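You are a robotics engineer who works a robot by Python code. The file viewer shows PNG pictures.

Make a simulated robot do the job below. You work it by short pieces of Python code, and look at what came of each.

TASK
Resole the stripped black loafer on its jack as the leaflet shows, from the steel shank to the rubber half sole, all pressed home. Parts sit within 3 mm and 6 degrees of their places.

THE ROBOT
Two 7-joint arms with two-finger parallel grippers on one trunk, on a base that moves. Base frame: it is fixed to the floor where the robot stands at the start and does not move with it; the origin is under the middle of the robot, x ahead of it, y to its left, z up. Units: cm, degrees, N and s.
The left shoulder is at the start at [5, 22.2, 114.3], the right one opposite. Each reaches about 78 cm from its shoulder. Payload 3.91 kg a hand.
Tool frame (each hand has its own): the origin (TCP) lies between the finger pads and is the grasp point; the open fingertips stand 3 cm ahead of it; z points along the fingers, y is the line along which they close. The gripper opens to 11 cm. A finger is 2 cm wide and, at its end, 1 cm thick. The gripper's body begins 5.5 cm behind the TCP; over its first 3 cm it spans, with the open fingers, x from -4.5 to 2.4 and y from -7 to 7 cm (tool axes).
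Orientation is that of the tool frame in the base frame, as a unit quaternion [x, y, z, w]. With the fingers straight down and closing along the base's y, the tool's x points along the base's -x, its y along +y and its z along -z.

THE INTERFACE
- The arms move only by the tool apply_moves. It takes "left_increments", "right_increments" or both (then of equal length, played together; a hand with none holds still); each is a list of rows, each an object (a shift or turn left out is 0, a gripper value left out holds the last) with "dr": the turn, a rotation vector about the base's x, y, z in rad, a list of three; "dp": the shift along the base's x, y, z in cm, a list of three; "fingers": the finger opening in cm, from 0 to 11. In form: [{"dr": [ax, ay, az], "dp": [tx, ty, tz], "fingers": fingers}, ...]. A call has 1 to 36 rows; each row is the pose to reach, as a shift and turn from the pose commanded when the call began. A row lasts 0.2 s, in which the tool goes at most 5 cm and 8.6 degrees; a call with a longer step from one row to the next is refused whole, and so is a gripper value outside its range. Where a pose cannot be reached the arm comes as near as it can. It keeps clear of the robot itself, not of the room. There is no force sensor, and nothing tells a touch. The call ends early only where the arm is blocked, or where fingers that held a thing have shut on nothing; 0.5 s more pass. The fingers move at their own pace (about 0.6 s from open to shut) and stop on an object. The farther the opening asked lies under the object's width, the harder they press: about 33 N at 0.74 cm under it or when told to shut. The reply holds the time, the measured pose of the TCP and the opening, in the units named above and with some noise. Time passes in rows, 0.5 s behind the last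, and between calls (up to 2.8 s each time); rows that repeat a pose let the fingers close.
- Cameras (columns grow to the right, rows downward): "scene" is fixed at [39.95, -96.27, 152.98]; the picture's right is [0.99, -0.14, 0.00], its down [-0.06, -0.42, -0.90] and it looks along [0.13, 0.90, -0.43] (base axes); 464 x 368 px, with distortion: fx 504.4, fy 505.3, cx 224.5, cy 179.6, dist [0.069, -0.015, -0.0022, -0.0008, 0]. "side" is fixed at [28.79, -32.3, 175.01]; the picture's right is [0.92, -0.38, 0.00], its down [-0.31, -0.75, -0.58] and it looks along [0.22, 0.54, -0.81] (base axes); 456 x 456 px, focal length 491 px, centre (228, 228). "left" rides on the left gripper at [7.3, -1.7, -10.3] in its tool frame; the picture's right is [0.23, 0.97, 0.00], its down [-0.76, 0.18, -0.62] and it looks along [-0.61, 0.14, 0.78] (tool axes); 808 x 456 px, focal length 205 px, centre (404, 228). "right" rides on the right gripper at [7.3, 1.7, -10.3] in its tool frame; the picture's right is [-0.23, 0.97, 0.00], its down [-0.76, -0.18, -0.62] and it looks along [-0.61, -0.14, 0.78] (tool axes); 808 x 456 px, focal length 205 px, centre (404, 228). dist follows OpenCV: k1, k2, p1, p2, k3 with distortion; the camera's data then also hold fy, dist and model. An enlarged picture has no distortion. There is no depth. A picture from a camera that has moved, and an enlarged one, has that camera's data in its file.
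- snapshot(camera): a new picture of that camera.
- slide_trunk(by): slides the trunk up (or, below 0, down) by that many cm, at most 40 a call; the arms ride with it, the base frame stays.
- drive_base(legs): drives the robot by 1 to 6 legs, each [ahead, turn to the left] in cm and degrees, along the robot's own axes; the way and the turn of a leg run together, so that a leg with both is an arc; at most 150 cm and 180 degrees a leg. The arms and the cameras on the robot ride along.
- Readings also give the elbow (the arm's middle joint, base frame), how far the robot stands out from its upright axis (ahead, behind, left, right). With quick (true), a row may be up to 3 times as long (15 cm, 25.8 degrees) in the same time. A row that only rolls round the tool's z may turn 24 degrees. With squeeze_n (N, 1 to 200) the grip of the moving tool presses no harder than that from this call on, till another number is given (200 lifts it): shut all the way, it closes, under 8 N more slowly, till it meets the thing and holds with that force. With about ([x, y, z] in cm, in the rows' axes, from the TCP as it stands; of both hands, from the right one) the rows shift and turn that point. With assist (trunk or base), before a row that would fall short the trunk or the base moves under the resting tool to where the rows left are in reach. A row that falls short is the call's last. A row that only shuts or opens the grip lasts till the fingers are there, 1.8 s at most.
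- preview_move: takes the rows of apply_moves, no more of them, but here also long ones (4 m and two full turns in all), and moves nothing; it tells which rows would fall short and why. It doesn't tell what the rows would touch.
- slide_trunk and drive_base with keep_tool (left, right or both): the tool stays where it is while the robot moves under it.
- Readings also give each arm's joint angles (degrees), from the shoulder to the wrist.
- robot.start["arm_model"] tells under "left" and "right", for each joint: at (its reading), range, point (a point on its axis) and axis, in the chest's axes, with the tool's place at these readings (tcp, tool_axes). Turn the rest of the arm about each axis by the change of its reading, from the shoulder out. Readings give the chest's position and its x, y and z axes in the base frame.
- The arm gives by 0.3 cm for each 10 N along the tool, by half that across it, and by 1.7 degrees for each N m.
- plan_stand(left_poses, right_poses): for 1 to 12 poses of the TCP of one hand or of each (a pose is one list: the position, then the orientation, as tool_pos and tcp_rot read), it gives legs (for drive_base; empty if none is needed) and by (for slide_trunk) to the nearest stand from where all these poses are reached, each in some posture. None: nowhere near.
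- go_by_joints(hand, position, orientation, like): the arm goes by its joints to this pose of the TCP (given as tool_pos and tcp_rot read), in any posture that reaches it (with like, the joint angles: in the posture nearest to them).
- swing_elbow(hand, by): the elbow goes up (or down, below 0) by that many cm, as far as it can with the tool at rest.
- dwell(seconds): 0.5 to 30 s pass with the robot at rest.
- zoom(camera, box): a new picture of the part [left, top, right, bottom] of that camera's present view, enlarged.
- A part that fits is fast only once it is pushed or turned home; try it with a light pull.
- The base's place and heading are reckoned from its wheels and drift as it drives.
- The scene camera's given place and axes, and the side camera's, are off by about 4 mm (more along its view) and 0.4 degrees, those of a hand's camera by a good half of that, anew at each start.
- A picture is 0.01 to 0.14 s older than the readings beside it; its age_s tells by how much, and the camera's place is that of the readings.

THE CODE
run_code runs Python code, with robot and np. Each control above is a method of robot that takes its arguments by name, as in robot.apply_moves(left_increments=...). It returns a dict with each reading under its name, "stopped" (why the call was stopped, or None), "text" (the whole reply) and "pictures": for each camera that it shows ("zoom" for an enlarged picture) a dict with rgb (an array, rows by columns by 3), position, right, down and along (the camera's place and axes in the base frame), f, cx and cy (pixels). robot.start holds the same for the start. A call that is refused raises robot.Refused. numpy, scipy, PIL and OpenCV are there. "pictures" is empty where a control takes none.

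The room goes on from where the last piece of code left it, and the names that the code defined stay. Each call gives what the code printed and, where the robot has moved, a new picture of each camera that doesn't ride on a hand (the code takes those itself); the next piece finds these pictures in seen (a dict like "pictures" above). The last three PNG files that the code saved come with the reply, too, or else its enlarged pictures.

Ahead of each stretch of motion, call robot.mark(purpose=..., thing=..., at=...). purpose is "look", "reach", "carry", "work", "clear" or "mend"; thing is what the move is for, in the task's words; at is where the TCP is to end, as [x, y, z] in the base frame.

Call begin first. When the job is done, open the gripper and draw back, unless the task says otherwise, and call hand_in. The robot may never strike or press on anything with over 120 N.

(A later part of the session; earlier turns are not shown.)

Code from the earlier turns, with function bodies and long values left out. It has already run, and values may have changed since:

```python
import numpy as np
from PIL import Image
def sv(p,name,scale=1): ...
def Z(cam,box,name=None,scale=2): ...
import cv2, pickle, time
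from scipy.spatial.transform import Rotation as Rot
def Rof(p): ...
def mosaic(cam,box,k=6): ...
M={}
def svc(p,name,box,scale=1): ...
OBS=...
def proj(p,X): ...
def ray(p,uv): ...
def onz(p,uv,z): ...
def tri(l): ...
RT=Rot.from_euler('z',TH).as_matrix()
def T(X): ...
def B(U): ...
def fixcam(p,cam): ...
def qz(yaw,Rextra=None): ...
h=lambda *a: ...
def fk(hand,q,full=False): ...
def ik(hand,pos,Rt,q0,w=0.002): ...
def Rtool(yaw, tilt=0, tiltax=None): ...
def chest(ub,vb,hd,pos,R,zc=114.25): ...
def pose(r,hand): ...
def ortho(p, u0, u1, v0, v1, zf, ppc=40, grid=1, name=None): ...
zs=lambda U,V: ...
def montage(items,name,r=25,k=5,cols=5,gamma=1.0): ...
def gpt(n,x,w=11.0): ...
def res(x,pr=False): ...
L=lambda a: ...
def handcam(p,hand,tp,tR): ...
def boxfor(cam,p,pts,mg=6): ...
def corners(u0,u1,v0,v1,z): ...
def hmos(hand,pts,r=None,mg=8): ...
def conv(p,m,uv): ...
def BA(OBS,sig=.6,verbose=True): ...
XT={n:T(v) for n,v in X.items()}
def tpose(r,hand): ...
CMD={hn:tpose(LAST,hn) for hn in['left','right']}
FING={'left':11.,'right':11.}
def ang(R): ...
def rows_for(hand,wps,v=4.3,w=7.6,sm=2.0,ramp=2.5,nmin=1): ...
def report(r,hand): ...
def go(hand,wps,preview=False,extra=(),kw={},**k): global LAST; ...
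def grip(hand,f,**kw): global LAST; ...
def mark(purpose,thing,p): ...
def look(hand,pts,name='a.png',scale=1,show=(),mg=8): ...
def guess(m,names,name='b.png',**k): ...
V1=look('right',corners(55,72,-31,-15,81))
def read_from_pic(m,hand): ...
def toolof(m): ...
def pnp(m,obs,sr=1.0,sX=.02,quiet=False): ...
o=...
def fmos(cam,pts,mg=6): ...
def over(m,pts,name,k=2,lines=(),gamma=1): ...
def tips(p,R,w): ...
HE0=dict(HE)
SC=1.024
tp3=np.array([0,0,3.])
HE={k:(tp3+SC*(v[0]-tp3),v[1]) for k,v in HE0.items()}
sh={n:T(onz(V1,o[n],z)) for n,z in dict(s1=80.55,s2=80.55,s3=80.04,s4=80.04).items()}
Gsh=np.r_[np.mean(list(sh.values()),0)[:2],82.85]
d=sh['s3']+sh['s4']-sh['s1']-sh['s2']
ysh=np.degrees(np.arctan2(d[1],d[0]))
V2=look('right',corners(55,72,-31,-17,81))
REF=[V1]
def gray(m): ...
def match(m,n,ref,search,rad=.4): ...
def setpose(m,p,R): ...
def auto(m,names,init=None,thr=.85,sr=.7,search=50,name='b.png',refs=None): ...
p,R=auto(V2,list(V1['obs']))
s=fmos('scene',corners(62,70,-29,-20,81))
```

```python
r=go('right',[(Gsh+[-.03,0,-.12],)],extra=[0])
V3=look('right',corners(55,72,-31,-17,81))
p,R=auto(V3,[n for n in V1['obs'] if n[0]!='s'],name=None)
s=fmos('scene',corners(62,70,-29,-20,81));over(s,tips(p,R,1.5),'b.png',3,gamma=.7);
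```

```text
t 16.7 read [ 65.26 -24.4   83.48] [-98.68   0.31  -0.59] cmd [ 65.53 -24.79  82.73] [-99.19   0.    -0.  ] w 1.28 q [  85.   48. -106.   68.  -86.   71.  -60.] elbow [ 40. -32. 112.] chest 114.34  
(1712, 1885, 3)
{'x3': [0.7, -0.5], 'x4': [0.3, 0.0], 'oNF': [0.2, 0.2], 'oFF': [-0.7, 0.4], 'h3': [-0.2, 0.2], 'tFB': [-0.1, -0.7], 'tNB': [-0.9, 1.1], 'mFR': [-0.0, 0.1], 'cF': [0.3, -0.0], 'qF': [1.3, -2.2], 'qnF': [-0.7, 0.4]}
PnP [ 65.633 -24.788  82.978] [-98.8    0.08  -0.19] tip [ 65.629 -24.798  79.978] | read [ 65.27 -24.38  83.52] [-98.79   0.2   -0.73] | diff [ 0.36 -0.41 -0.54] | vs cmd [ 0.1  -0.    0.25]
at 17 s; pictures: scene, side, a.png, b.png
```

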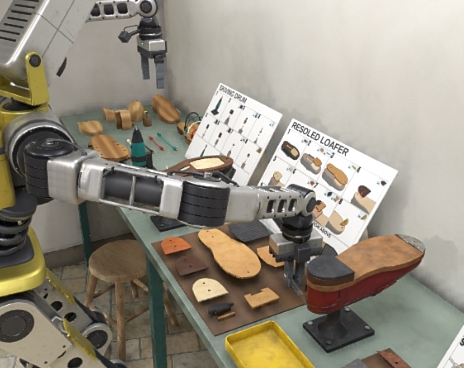

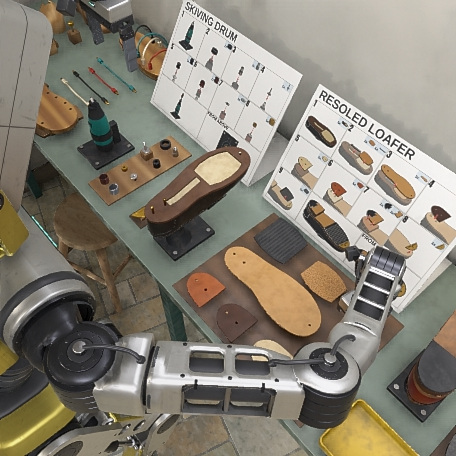

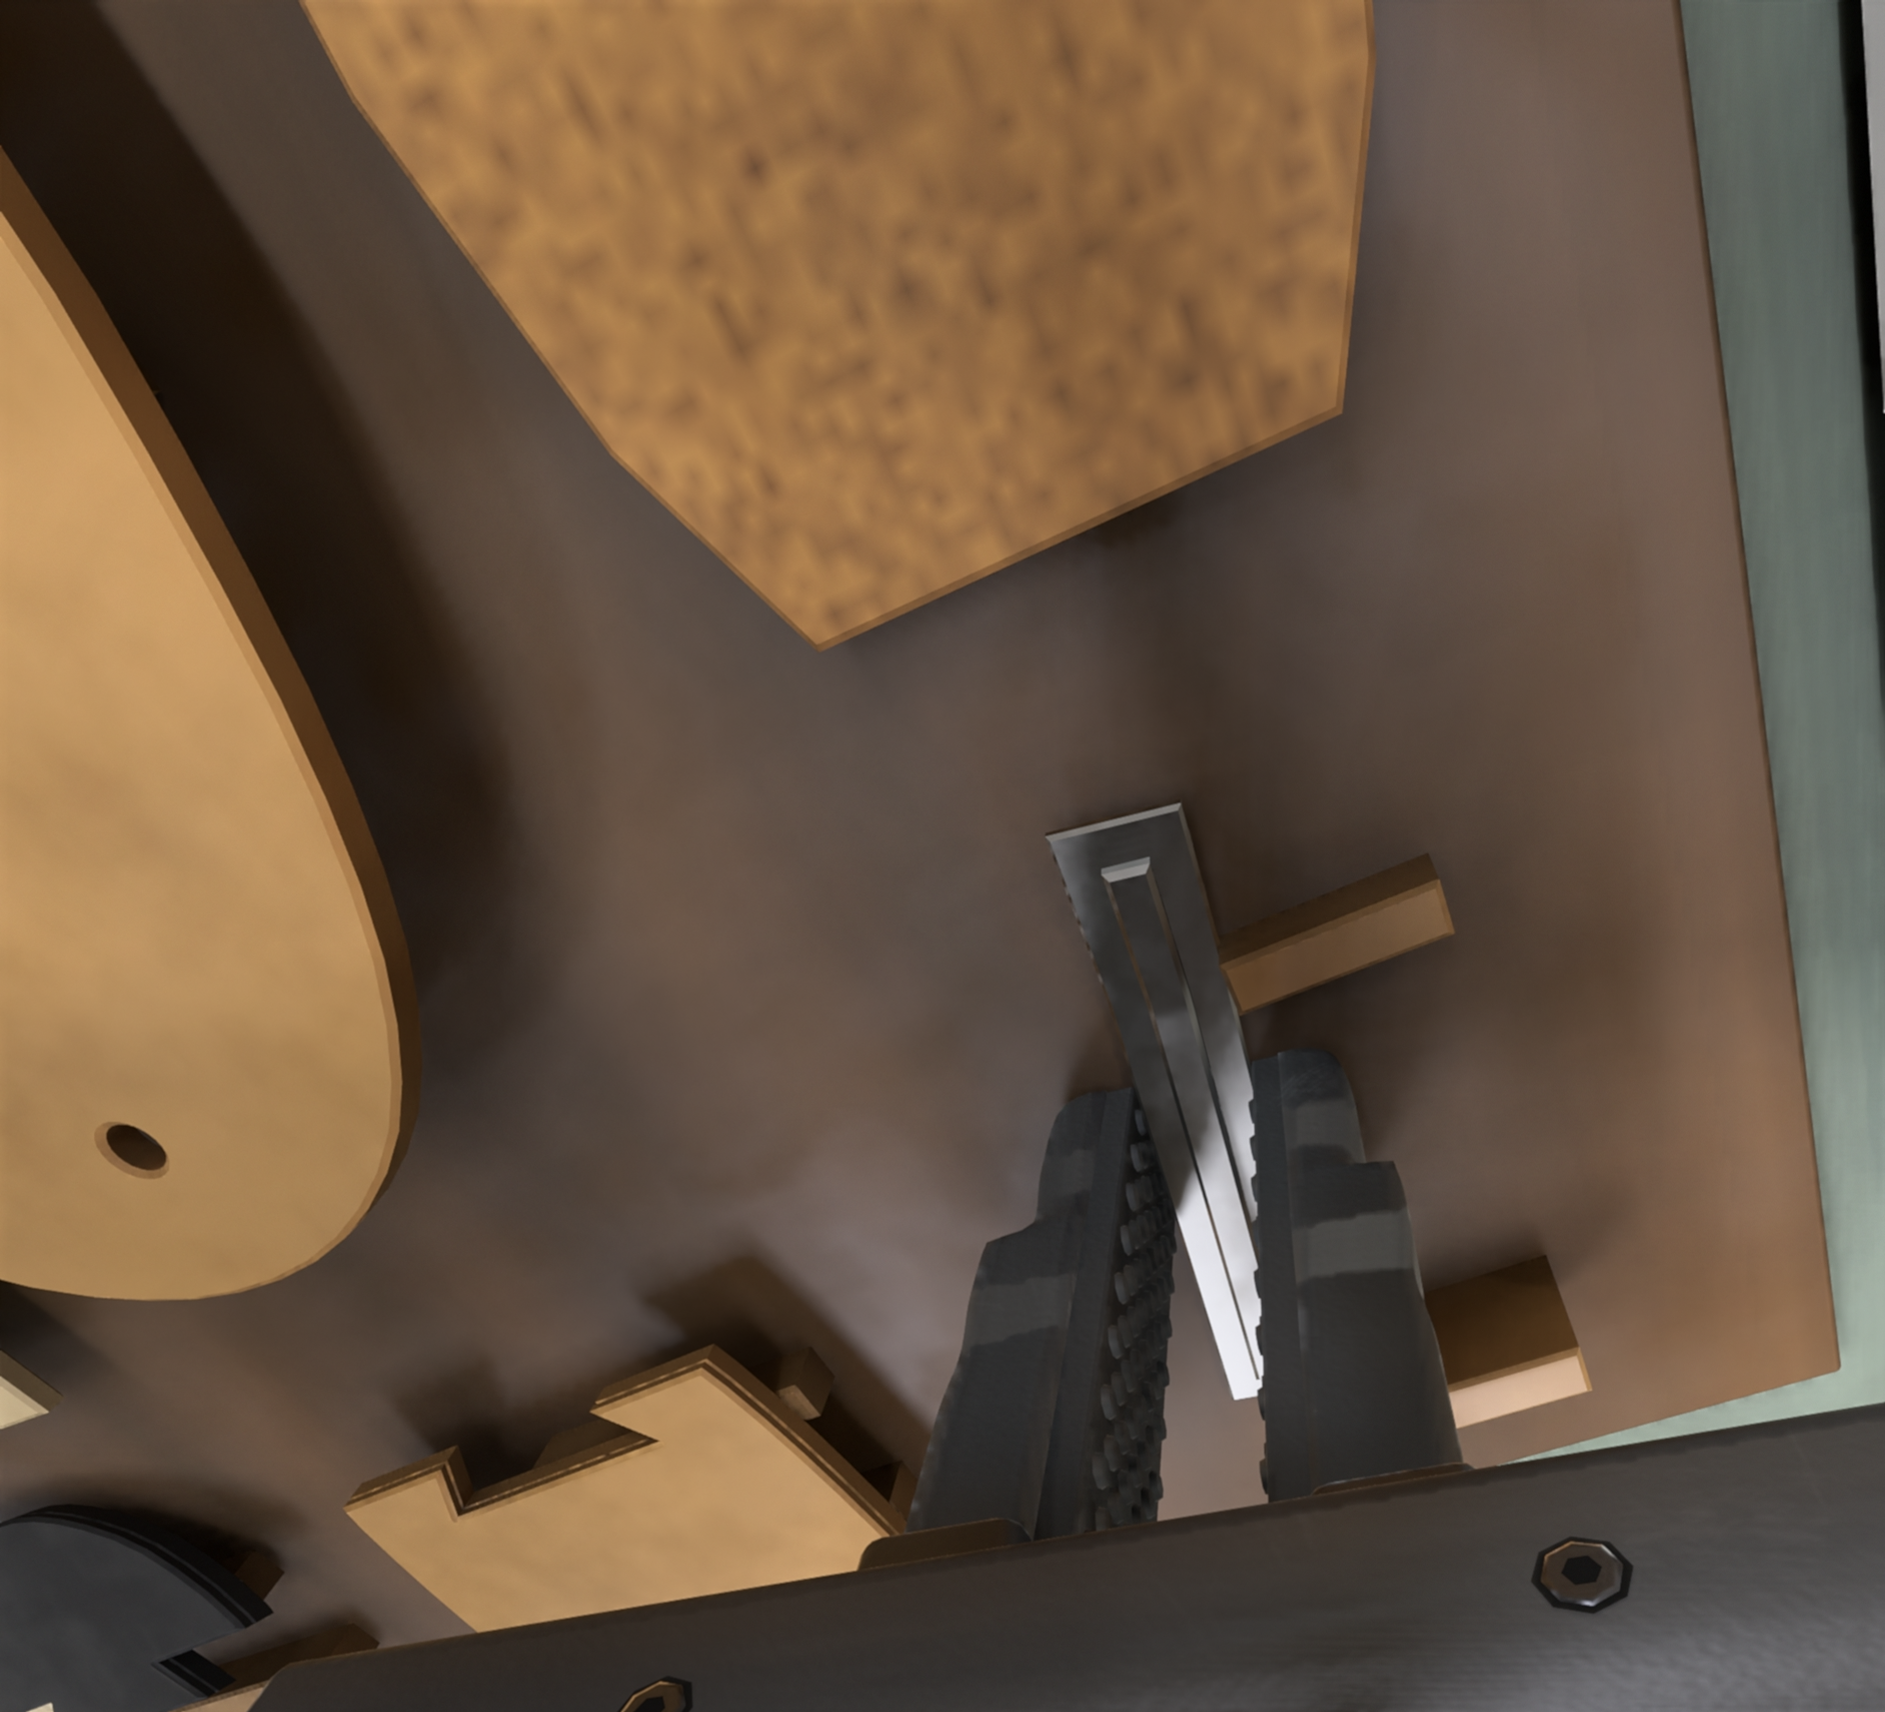

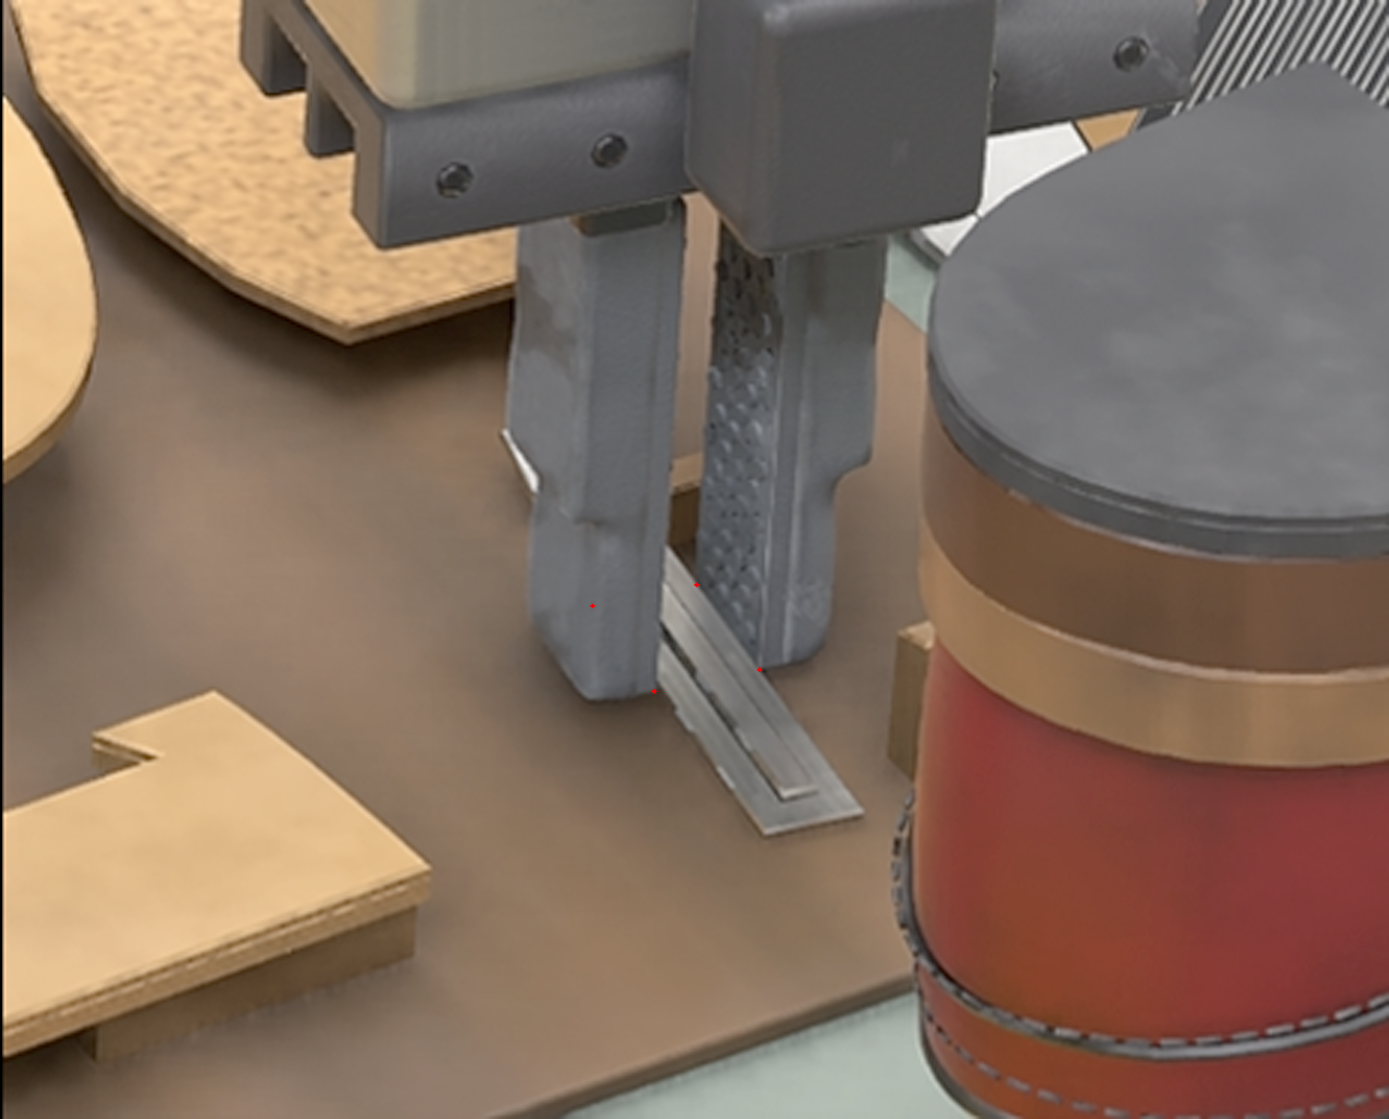

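```python
def intool(m,pt):
    p,R=toolof(m);return R.T@(np.asarray(pt)-p)
SH={n:intool(V3,T(onz(V3,uv,z))) for n,uv,z in [('s1',(1047,838),80.53),('s2',(1181,806),80.53),('s4',(1235,1398),80.03)]};print(SH)
print('bendR',T(tri([(M['right'],(1731,622)),(M['left3'],(668,207)),(M['right3'],(1560,465))])).round(2))
print('bendL',T(tri([(M['right'],(1811,580)),(M['left3'],(761,240))])).round(2))
print('floor FL',T(tri([(M['right'],(1808,802)),(M['side'],(462,255))])).round(2),'floor FR',T(onz(M['left3'],(722,578),95.72)).round(2),T(onz(M['left3'],(651,66),94.1)).round(2))
zs=lambda U,V:np.interp(U,[51.2,57.3],[94.42,96.06])
Image.fromarray(np.hstack([ortho(M[c],47,59,14.5,18,zs,ppc=90) for c in ['side','left','right','right2','left3']])).save('b.png')
```

```text
{'s1': array([ 4.11102477, -0.7168921 ,  2.4335939 ]), 's2': array([4.09841074, 0.68782625, 2.43233429]), 's4': array([-4.11637204, -0.64361958,  2.96279162])}
bendR [51.09 15.48 94.49]
bendL [51.1  17.15 94.43]
floor FL [57.27 16.94 95.81] floor FR [57.22 15.58 95.72] [49.   15.58 94.1 ]
at 17 s; pictures: b.png
```

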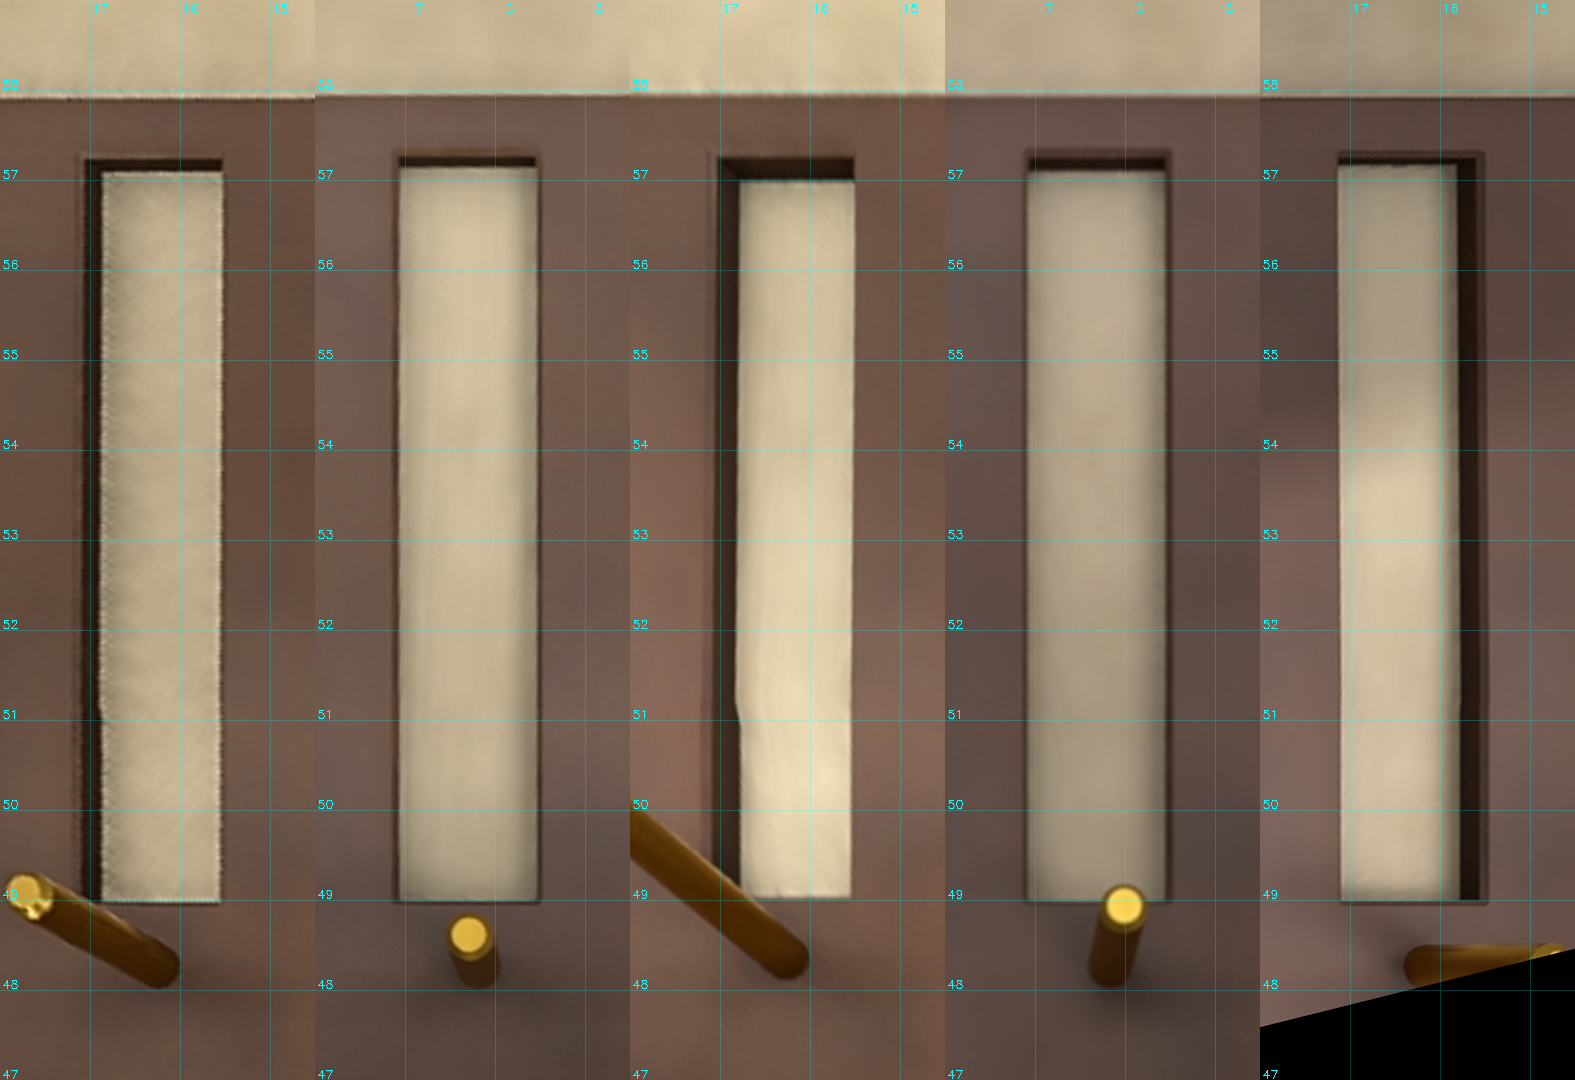

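```python
zw=lambda u:np.interp(u,[51.1,57.3],[94.43,96.06])
Rp=Rtool(0,-14.75,[0,1,0]);mid=np.array([-.005,.01,2.70])
Pp=np.array([53.125,16.31,0])-Rp@mid;tipc=Pp+Rp@[0,0,3.1];Pp[2]+=zw(tipc[0])-tipc[2];print(Pp)
wp=[(Gsh+[-.15,0,5],),([62,-15,96],Rtool(-68,-4,[0,1,0])),([56,4,104],Rtool(-22,-11,[0,1,0])),(Pp+[.3,-.5,5.5],Rp),(Pp+[.2,0,3.0],Rp)]
r=go('right',wp,preview=True)
if 'every row' in r['text']:
    mark('carry','steel shank',Pp);r=go('right',wp)
    V4=look('right',corners(43,70,11,21,95.5))
    p,R=auto(V4,['pinA','pinB','pinC','gNL','gNR','gFL','gFR','kNL','kNR','kFL','kFR','h1','h2','r1','r2','eH','eN','eF','mNL','rF','rN'],search=70,thr=.8)
```

```text
[52.43273951 16.3        97.98572451]
18 every row is in reach
t 20.0 read [ 55.09   6.85 104.31] [-17.25 -12.35  -0.59] cmd [ 52.63  16.3  100.99] [  0.   -14.75  -0.  ] w 0.01 q [109.  23. -96. 104. -85.  86. -81.] elbow [ 45. -21. 123.] chest 114.34 STOP stopped in row 14 (right hand): the held thing left the tool; the commanded pose is now the measured one
clock: 20.0
left_tool_pos: [40.31, 55.55, 117.19]
left_tcp_rot: [-0.167, 0.986, 0.0, 0.0]
left_width: 11.02
left_joint angles: [-32.8, 135.7, 47.4, 87.7, 126.9, -95.2, 30.0]
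left_elbow: [11.81, 59.15, 132.36]
right_tool_pos: [50.14, 23.84, 104.31]
right_tcp_rot: [-0.01, 0.994, 0.028, 0.104]
right_width: 0.01
right_joint angles: [109.0, 22.7, -95.5, 104.0, -84.9, 86.4, -81.2]
right_elbow: [49.12, -5.99, 123.29]
right joints allow a turn about the tool's z of: [280.0, -90.0]
trunk travel left (down, up): [-38.6, 9.7]
robot x, y, heading: [9.08, 13.2, 19.3]
stands out: [48.4, 29.3, 49.3, 37.4]
chest position: [8.44, 13.54, 114.34]
chest axes: [[0.9437, 0.3308, 0.0], [-0.3308, 0.9437, 0.0003], [0.0001, -0.0003, 1.0]]
stopped in row 14 (right hand): the held thing left the tool; the commanded pose is now the measured one
Traceback (most recent call last):
  File "code32", line 8, in <module>
    mark('carry','steel shank',Pp);r=go('right',wp)
                                     ~~^^^^^^^^^^^^
  File "code23", line 45, in go
    if r['stopped']: print(r['text']);CMD[hand]=tpose(r,hand);raise RuntimeError('stopped')
                                                              ^^^^^^^^^^^^^^^^^^^^^^^^^^^^^
RuntimeError: stopped
at 20 s; pictures: scene, side
```

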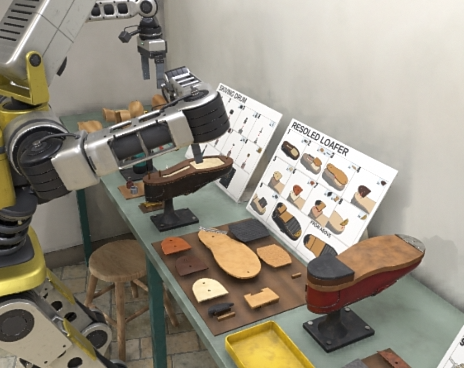

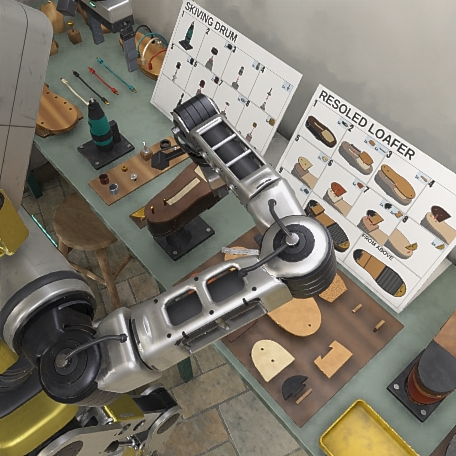

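```python
reg=corners(48,66,-2,10,81.3)
A1=fmos('side',reg);A2=fmos('scene',reg);sv(A1,'a.png',2.5);sv(A2,'b.png',2.5)
V5=look('right',corners(43,73,-20,10,81.3)+corners(45,70,11,20,95),name='c.png')
```

```text
(1465, 2339, 3)
at 20 s; pictures: a.png, b.png, c.png
```

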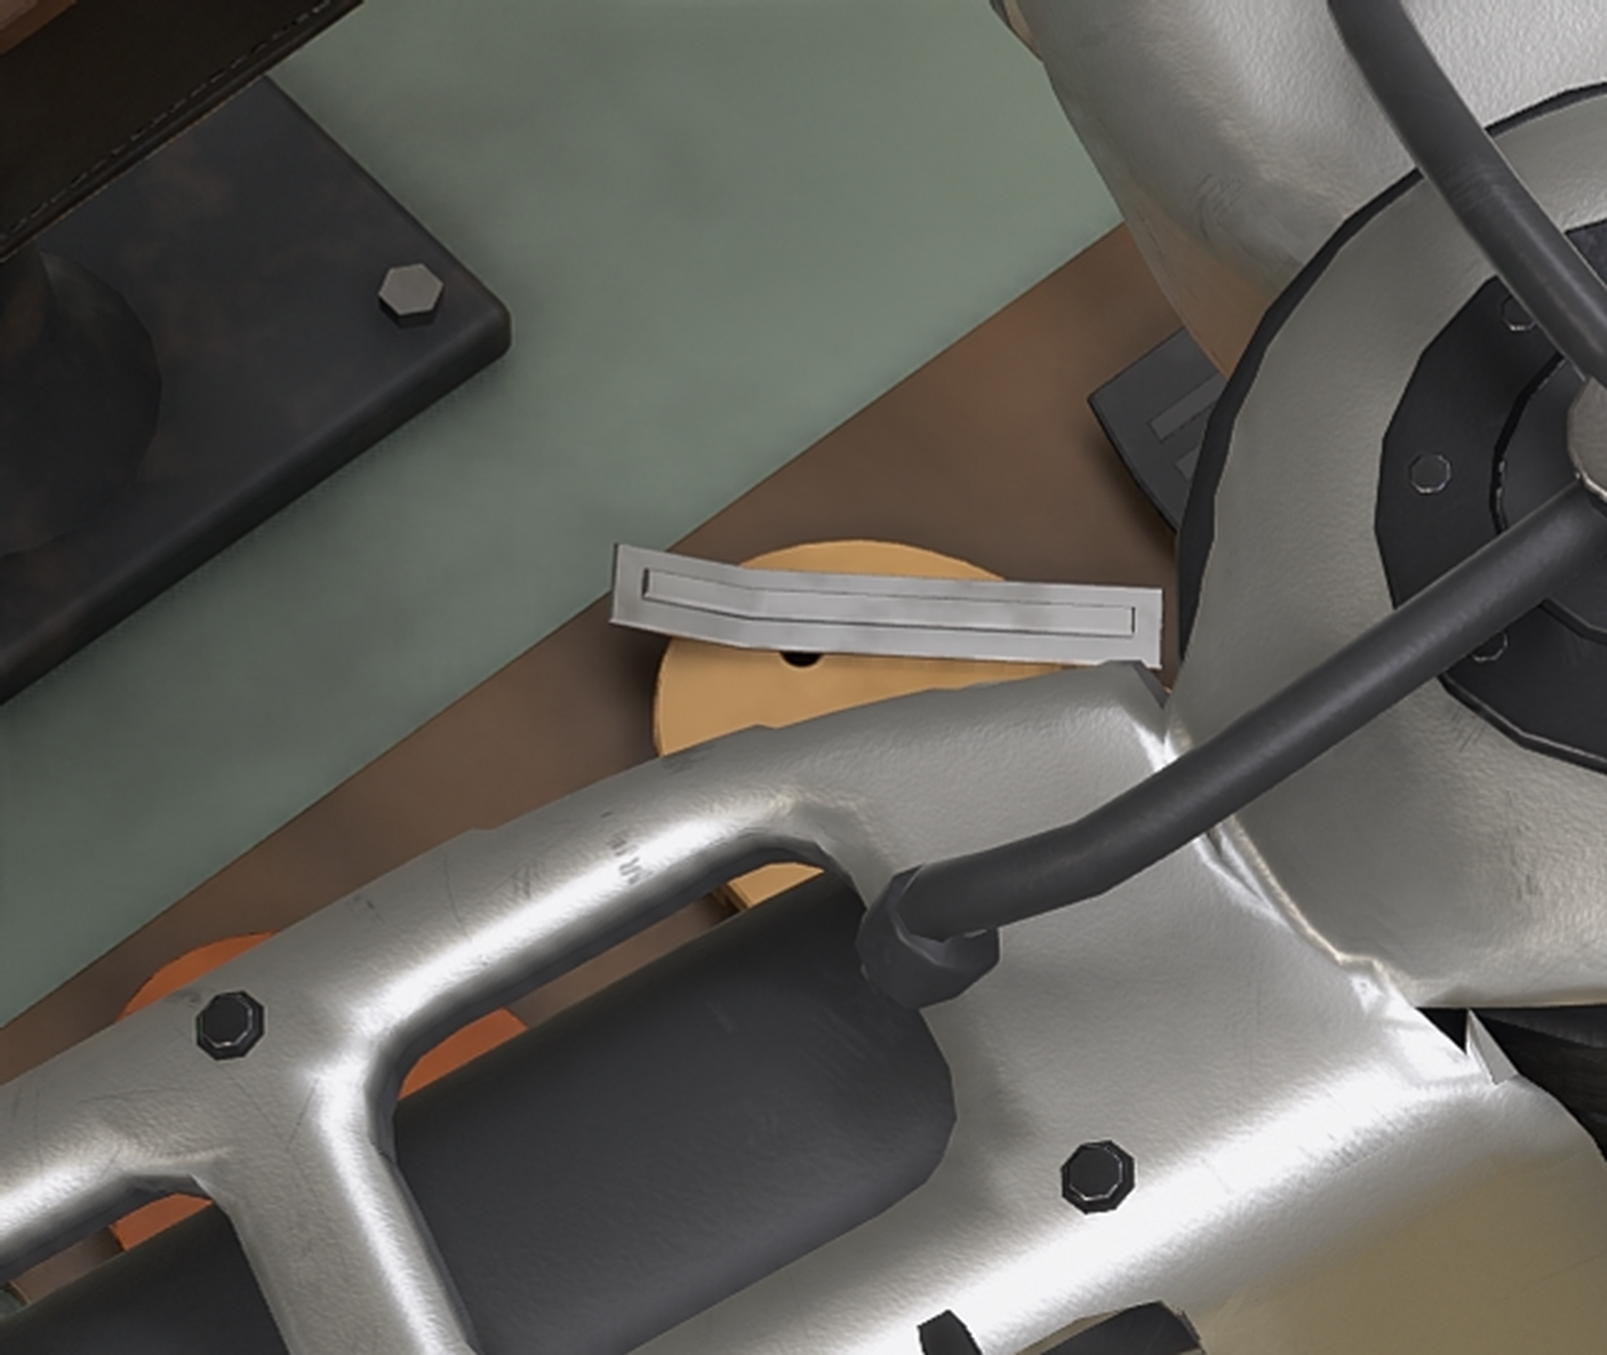

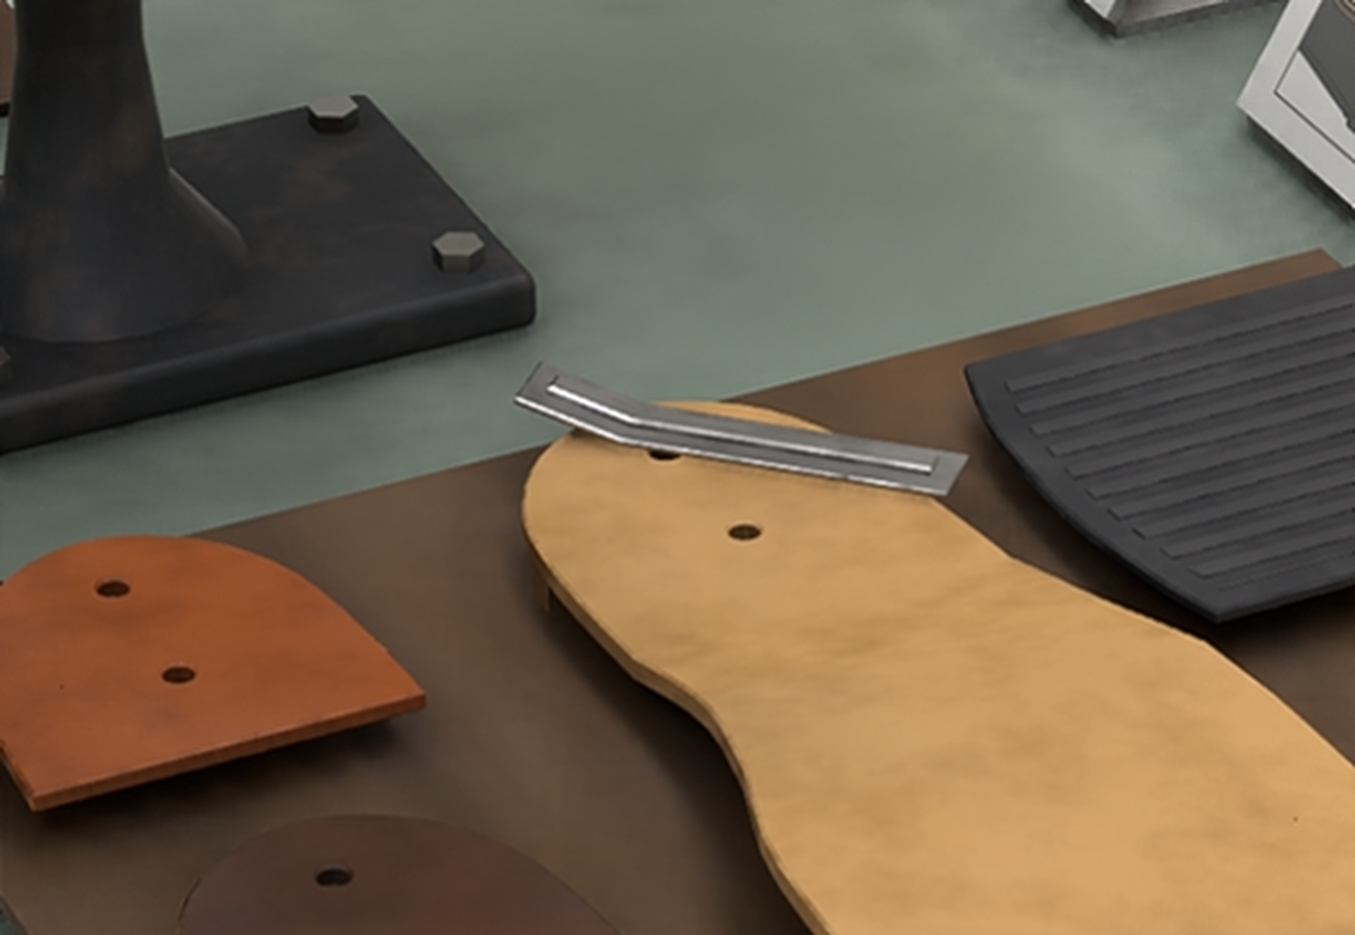

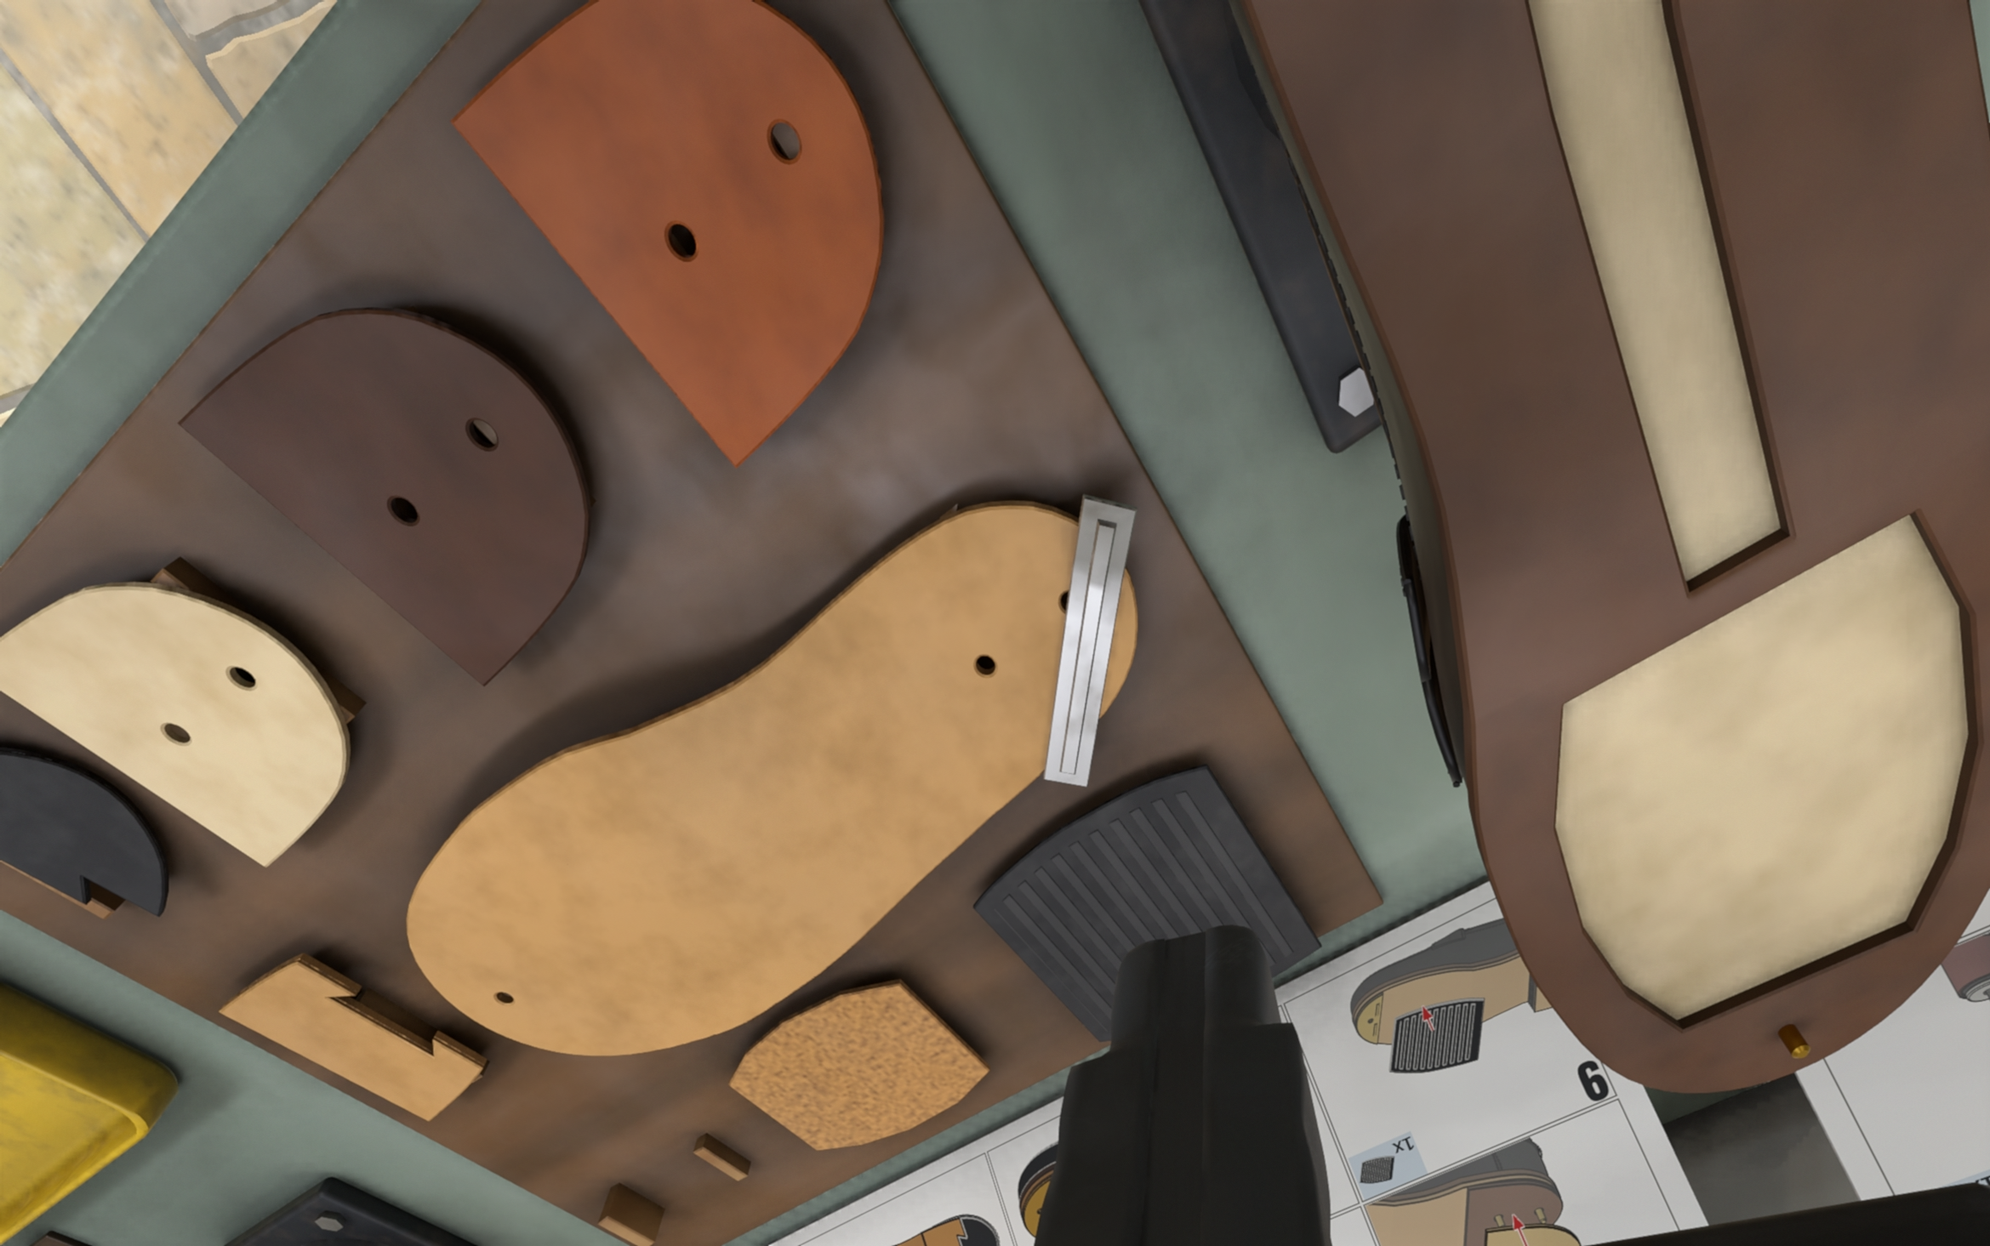

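```python
p,R=auto(V5,['pinC','gFL','gFR','kNL','kNR','kFL','kFR','r1','r2','rF','rN','d1','d2','dF','dN','c1','c2','cF','mFL','uNB','uNF','uFB','oNB','oFB','oNF','oFF','tNF','tFF','bFR'],search=60,thr=.8,name='c.png')
k5=2339/1990
for n,uv in dict(h2=(985.5,664.5),h3=(504,997.5)).items(): print(n,T(onz(V5,np.array(uv)*k5,XT[n][2])).round(2),XT[n].round(2))
S2={}
for n,a_,b_,c_ in [('s1',(613,621),(516,396),(1084,497)),('s2',(618,543),(539,361),(1136,513)),('s3',(1161,589),(967,454),(1086,786)),('s4',(1159,667),(947,492),(1044,779))]:
    S2[n]=T(tri([(A1,np.array(a_)/2.5),(A2,np.array(b_)/2.5),(V5,np.array(c_)*k5)]));print(n,S2[n].round(2))
print('bend',T(tri([(A1,np.array((757,648))/2.5),(A2,np.array((620,438))/2.5)])).round(2))
# welt outline from the top-down view
WO=np.array([(43.4,16.1),(43.7,14.8),(44.4,13.9),(45.3,13.2),(46.5,12.8),(48.5,12.55),(51,12.7),(53,12.7),(54.7,12.5),(57.3,11.8),(59.5,11.3),(61,11.1),(63,11.05),(65,11.35),(67,12.05),(68.7,13),(69.9,14.4),(70.3,15.7),(70,17.2),(68.8,18.8),(67,19.9),(65,20.6),(63,20.95),(59.5,20.8),(57,20.5),(54,20.2),(51,20),(48.5,19.6),(46.3,19.2),(45,18.6),(43.8,17.4),(43.4,16.1)])
from scipy.spatial import cKDTree
ww=np.vstack([np.linspace(WO[i],WO[i+1],8,endpoint=False) for i in range(len(WO)-1)])
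cl=[[u,v,z] for u,v in ww for z in np.arange(zw(u),88,-.3)]
cl+=[[u,v,zw(u)] for u in np.arange(43,71,.3) for v in np.arange(11,21,.3) if cv2.pointPolygonTest(WO.astype(np.float32),(float(u),float(v)),False)>0]
cl+=[[*XT[n][:2],z] for n in['pinA','pinB','pinC'] for z in np.arange(XT[n][2],94,-.3)]
SHOE=cKDTree(np.array(cl))
def boxpts(lo,hi,st=.4):
    g=np.stack(np.meshgrid(*[np.linspace(a,b,max(2,int((b-a)/st)+1)) for a,b in zip(lo,hi)]),-1).reshape(-1,3)
    return g[np.any(np.isclose(g,lo)|np.isclose(g,hi),axis=1)]
def parts(hand,w):
    C,Rc=HE[hand]
    return dict(body=boxpts([-2.4,-5.6,-10.8],[2.4,5.6,-5.5]),blk=boxpts([-4.5,-2.3,-10.3],[-2,2.3,-6]),cam=C+boxpts([-1.5,-1.5,-3.1],[1.5,1.5,-.1])@Rc,carr=boxpts([-1.3,-w/2-1.8,-6.5],[1.3,w/2+1.8,-4.3]),wrist=boxpts([-4.5,-4.5,-23],[4.5,4.5,-15]))
def clear(hand,p,R,w): return {k:round(SHOE.query(p+v@R.T)[0].min(),2) for k,v in parts(hand,w).items()}
def clearpath(hand,wps,**k):
    rows,_,_=rows_for(hand,wps,**k);p0,R0=CMD[hand];out={};w=FING[hand]
    for r_ in rows:
        w=r_.get('fingers',w)
        for kk,v in clear(hand,p0+T(r_['dp']),Rot.from_rotvec(T(r_['dr'])).as_matrix()@R0,w).items(): out[kk]=float(min(out.get(kk,99),v))
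    return out
he=(S2['s1']+S2['s2'])/2;te=(S2['s3']+S2['s4'])/2;ax=te-he;ax[2]=0;print(np.linalg.norm(ax));ax/=np.linalg.norm(ax);y2=np.degrees(np.arctan2(ax[1],ax[0]));print(y2)
ay=np.cross([0,0,1],ax)
for lean,sl in [(0,5.1),(0,6.5),(8,1.7),(12,1.4),(15,1.35),(18,1.3)]:
    Rg=Rtool(y2,lean,ay);cor=he+ax*sl;cor[2]=81.35;pg=cor-Rg@[-1,0,3.1]
    print(lean,sl,pg.round(2),clear('right',pg,Rg,2.5))
```

```text
{'gFL': [-4.8, 1.6], 'gFR': [1.2, -2.3], 'kNR': [1.4, 1.0], 'kFL': [-2.1, 0.2], 'kFR': [-1.5, -0.7], 'r1': [0.0, -1.2], 'r2': [-0.4, -0.4], 'rF': [-0.3, -0.2], 'rN': [-0.9, -1.1], 'd1': [0.7, -0.6], 'd2': [-0.2, -0.0], 'dF': [-0.1, 0.0], 'dN': [0.5, -0.1], 'c1': [0.3, 0.0], 'c2': [0.1, -0.0], 'cF': [0.4, 0.0], 'mFL': [0.9, 0.7], 'uNB': [0.3, 0.1], 'uNF': [0.4, 0.2], 'uFB': [-0.4, -1.9], 'oNB': [-0.1, 0.1], 'oFB': [0.6, 0.7], 'oNF': [-0.3, 1.4], 'oFF': [1.4, 0.8], 'tNF': [0.1, 0.3], 'tFF': [0.0, 0.3], 'bFR': [-0.2, 0.6]}
PnP [ 55.393   6.741 104.014] [-17.24 -12.53  -0.4 ] tip [ 56.044   6.721 101.086] | read [ 55.06   6.85 104.43] [-17.15 -12.43  -0.54] | diff [ 0.34 -0.11 -0.41] | vs cmd [ 0.3  -0.11 -0.3 ]
h2 [57.    0.97 81.32] [56.98  0.92 81.32]
h3 [ 56.53 -19.34  82.93] [ 56.53 -19.38  82.93]
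s1 [54.8   6.01 81.96]
s2 [55.78  6.96 82.01]
s3 [61.65  1.26 81.49]
s4 [60.73  0.28 81.46]
bend [56.19  4.35 81.66]
8.21199319056804
-44.11449317125636
0 5.1 [58.24  3.63 84.45] {'body': np.float64(1.84), 'blk': np.float64(7.2), 'cam': np.float64(0.14), 'carr': np.float64(4.54), 'wrist': np.float64(3.74)}
0 6.5 [59.24  2.66 84.45] {'body': np.float64(2.74), 'blk': np.float64(8.15), 'cam': np.float64(0.4), 'carr': np.float64(5.38), 'wrist': np.float64(4.1)}
8 1.7 [56.11  5.69 84.56] {'body': np.float64(0.6), 'blk': np.float64(5.84), 'cam': np.float64(0.18), 'carr': np.float64(3.26), 'wrist': np.float64(4.14)}
12 1.4 [56.06  5.74 84.59] {'body': np.float64(0.78), 'blk': np.float64(6.02), 'cam': np.float64(0.5), 'carr': np.float64(3.38), 'wrist': np.float64(4.46)}
15 1.35 [56.14  5.66 84.6 ] {'body': np.float64(1.01), 'blk': np.float64(6.26), 'cam': np.float64(0.76), 'carr': np.float64(3.57), 'wrist': np.float64(4.72)}
18 1.3 [56.23  5.58 84.61] {'body': np.float64(1.26), 'blk': np.float64(6.51), 'cam': np.float64(1.07), 'carr': np.float64(3.75), 'wrist': np.float64(5.0)}
at 20 s; pictures: c.png
```

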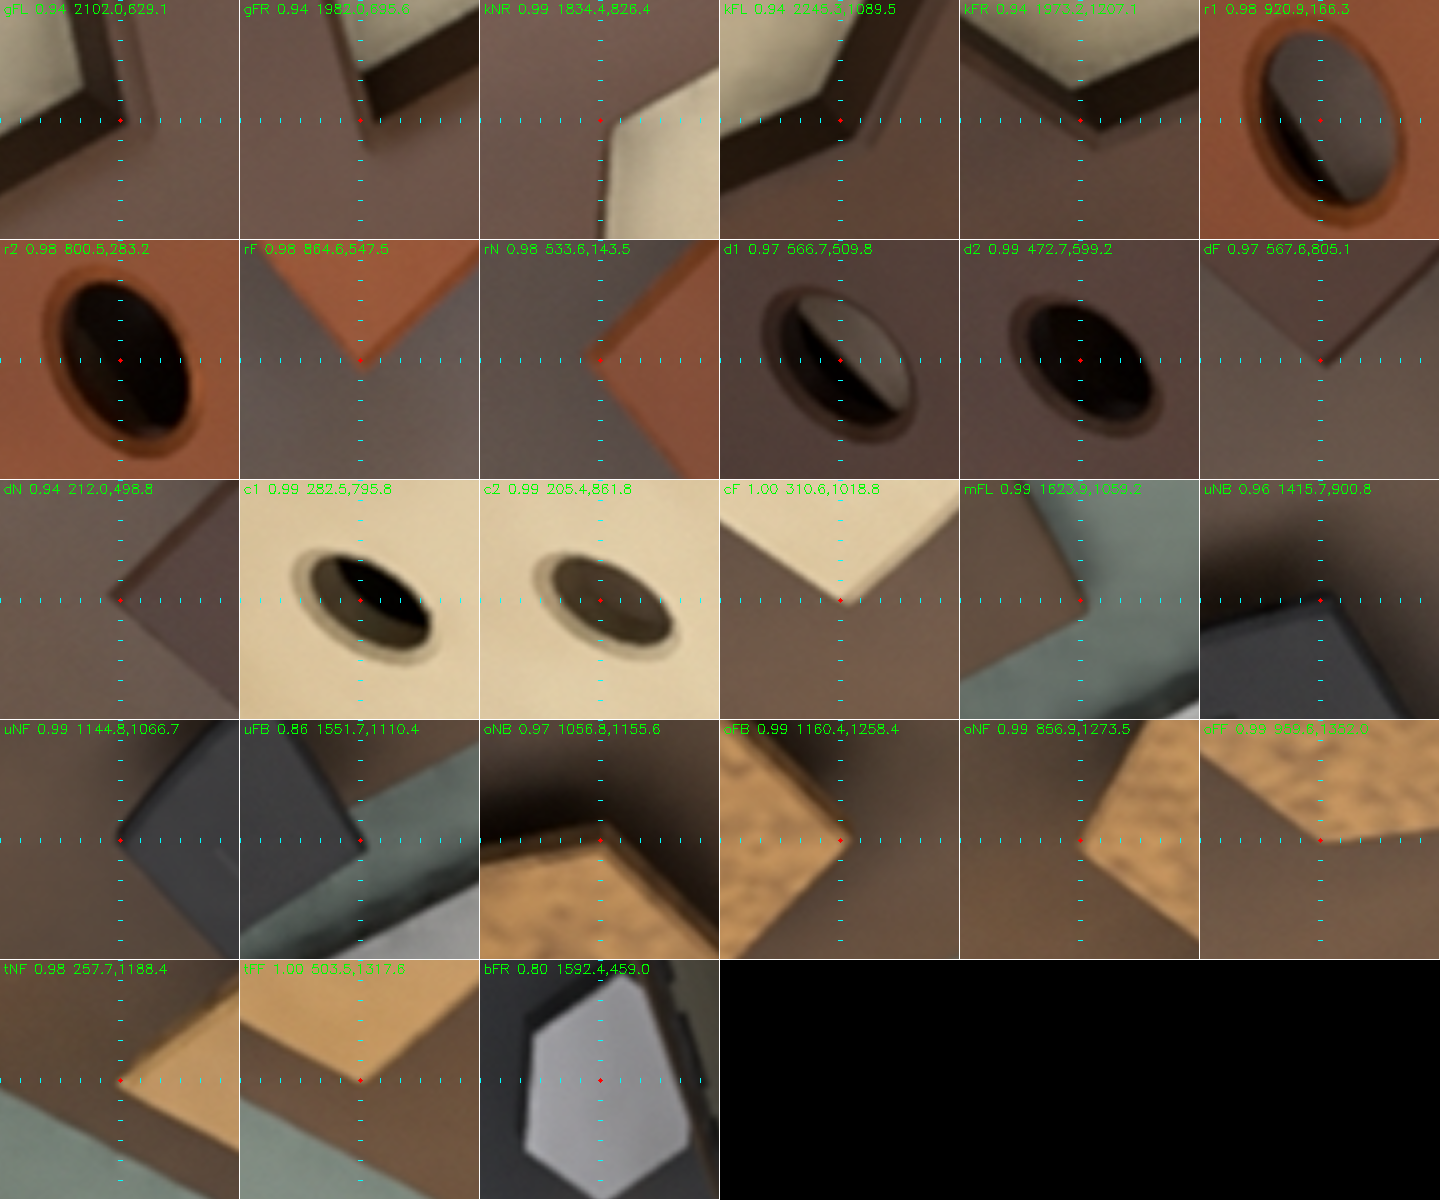

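```python
REF.append(V5);CMD['right']=(p,R);FING['right']=0.
Rg=Rtool(y2,18,ay);cor=he+ax*1.3;cor[2]=81.34;pg=cor-Rg@[-1,0,3.1]
wp=[([56.8,2.5,98],Rtool(-32,6,ay),3.),(pg+[.9,-2.2,7],Rg,3.),(pg+[.1,-.2,1.6],Rg,3.)]
c=clearpath('right',wp,v=3.5,w=7);print(c)
r=go('right',wp,preview=True,v=3.5,w=7)
if 'every row' in r['text'] and min(c.values())>1.0:
    mark('mend','steel shank',pg);r=go('right',wp,v=3.5,w=7)
    V6=look('right',corners(47,64,-3,9,81.3)+corners(47,57,12,14,81))
    LM=['r1','r2','rF','rN','d1','d2','dF','dN','c1','c2','cF','mNL','uNB','uNF','bFR','bNR','pinA','pinB','gNR','gNL']
    p,R=auto(V6,LM,search=70,thr=.8)
```

```text
{'body': 1.45, 'blk': 6.7, 'cam': 2.44, 'carr': 3.71, 'wrist': 6.47}
10 every row is in reach
t 22.4 read [56.14  5.46 86.53] [-45.29  12.95  12.66] cmd [56.33  5.38 86.2 ] [-45.55  12.82  12.74] w 3.0 q [  84.   25. -101.   85.  -76.   73.  -79.] elbow [ 45. -22. 111.] chest 114.33  
(1791, 1461, 3)
{'r1': [2.1, -0.5], 'r2': [0.5, 0.1], 'rF': [-0.6, 1.6], 'bFR': [-1.0, 0.4], 'bNR': [-0.2, -1.2]}
PnP [56.387  5.384 86.172] [-45.39  12.79  12.35] tip [55.723  6.01  83.314] | read [56.    5.51 86.56] [-45.47  12.93  12.58] | diff [ 0.38 -0.13 -0.39] | vs cmd [ 0.06  0.01 -0.03]
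at 22 s; pictures: scene, side, a.png, b.png
```

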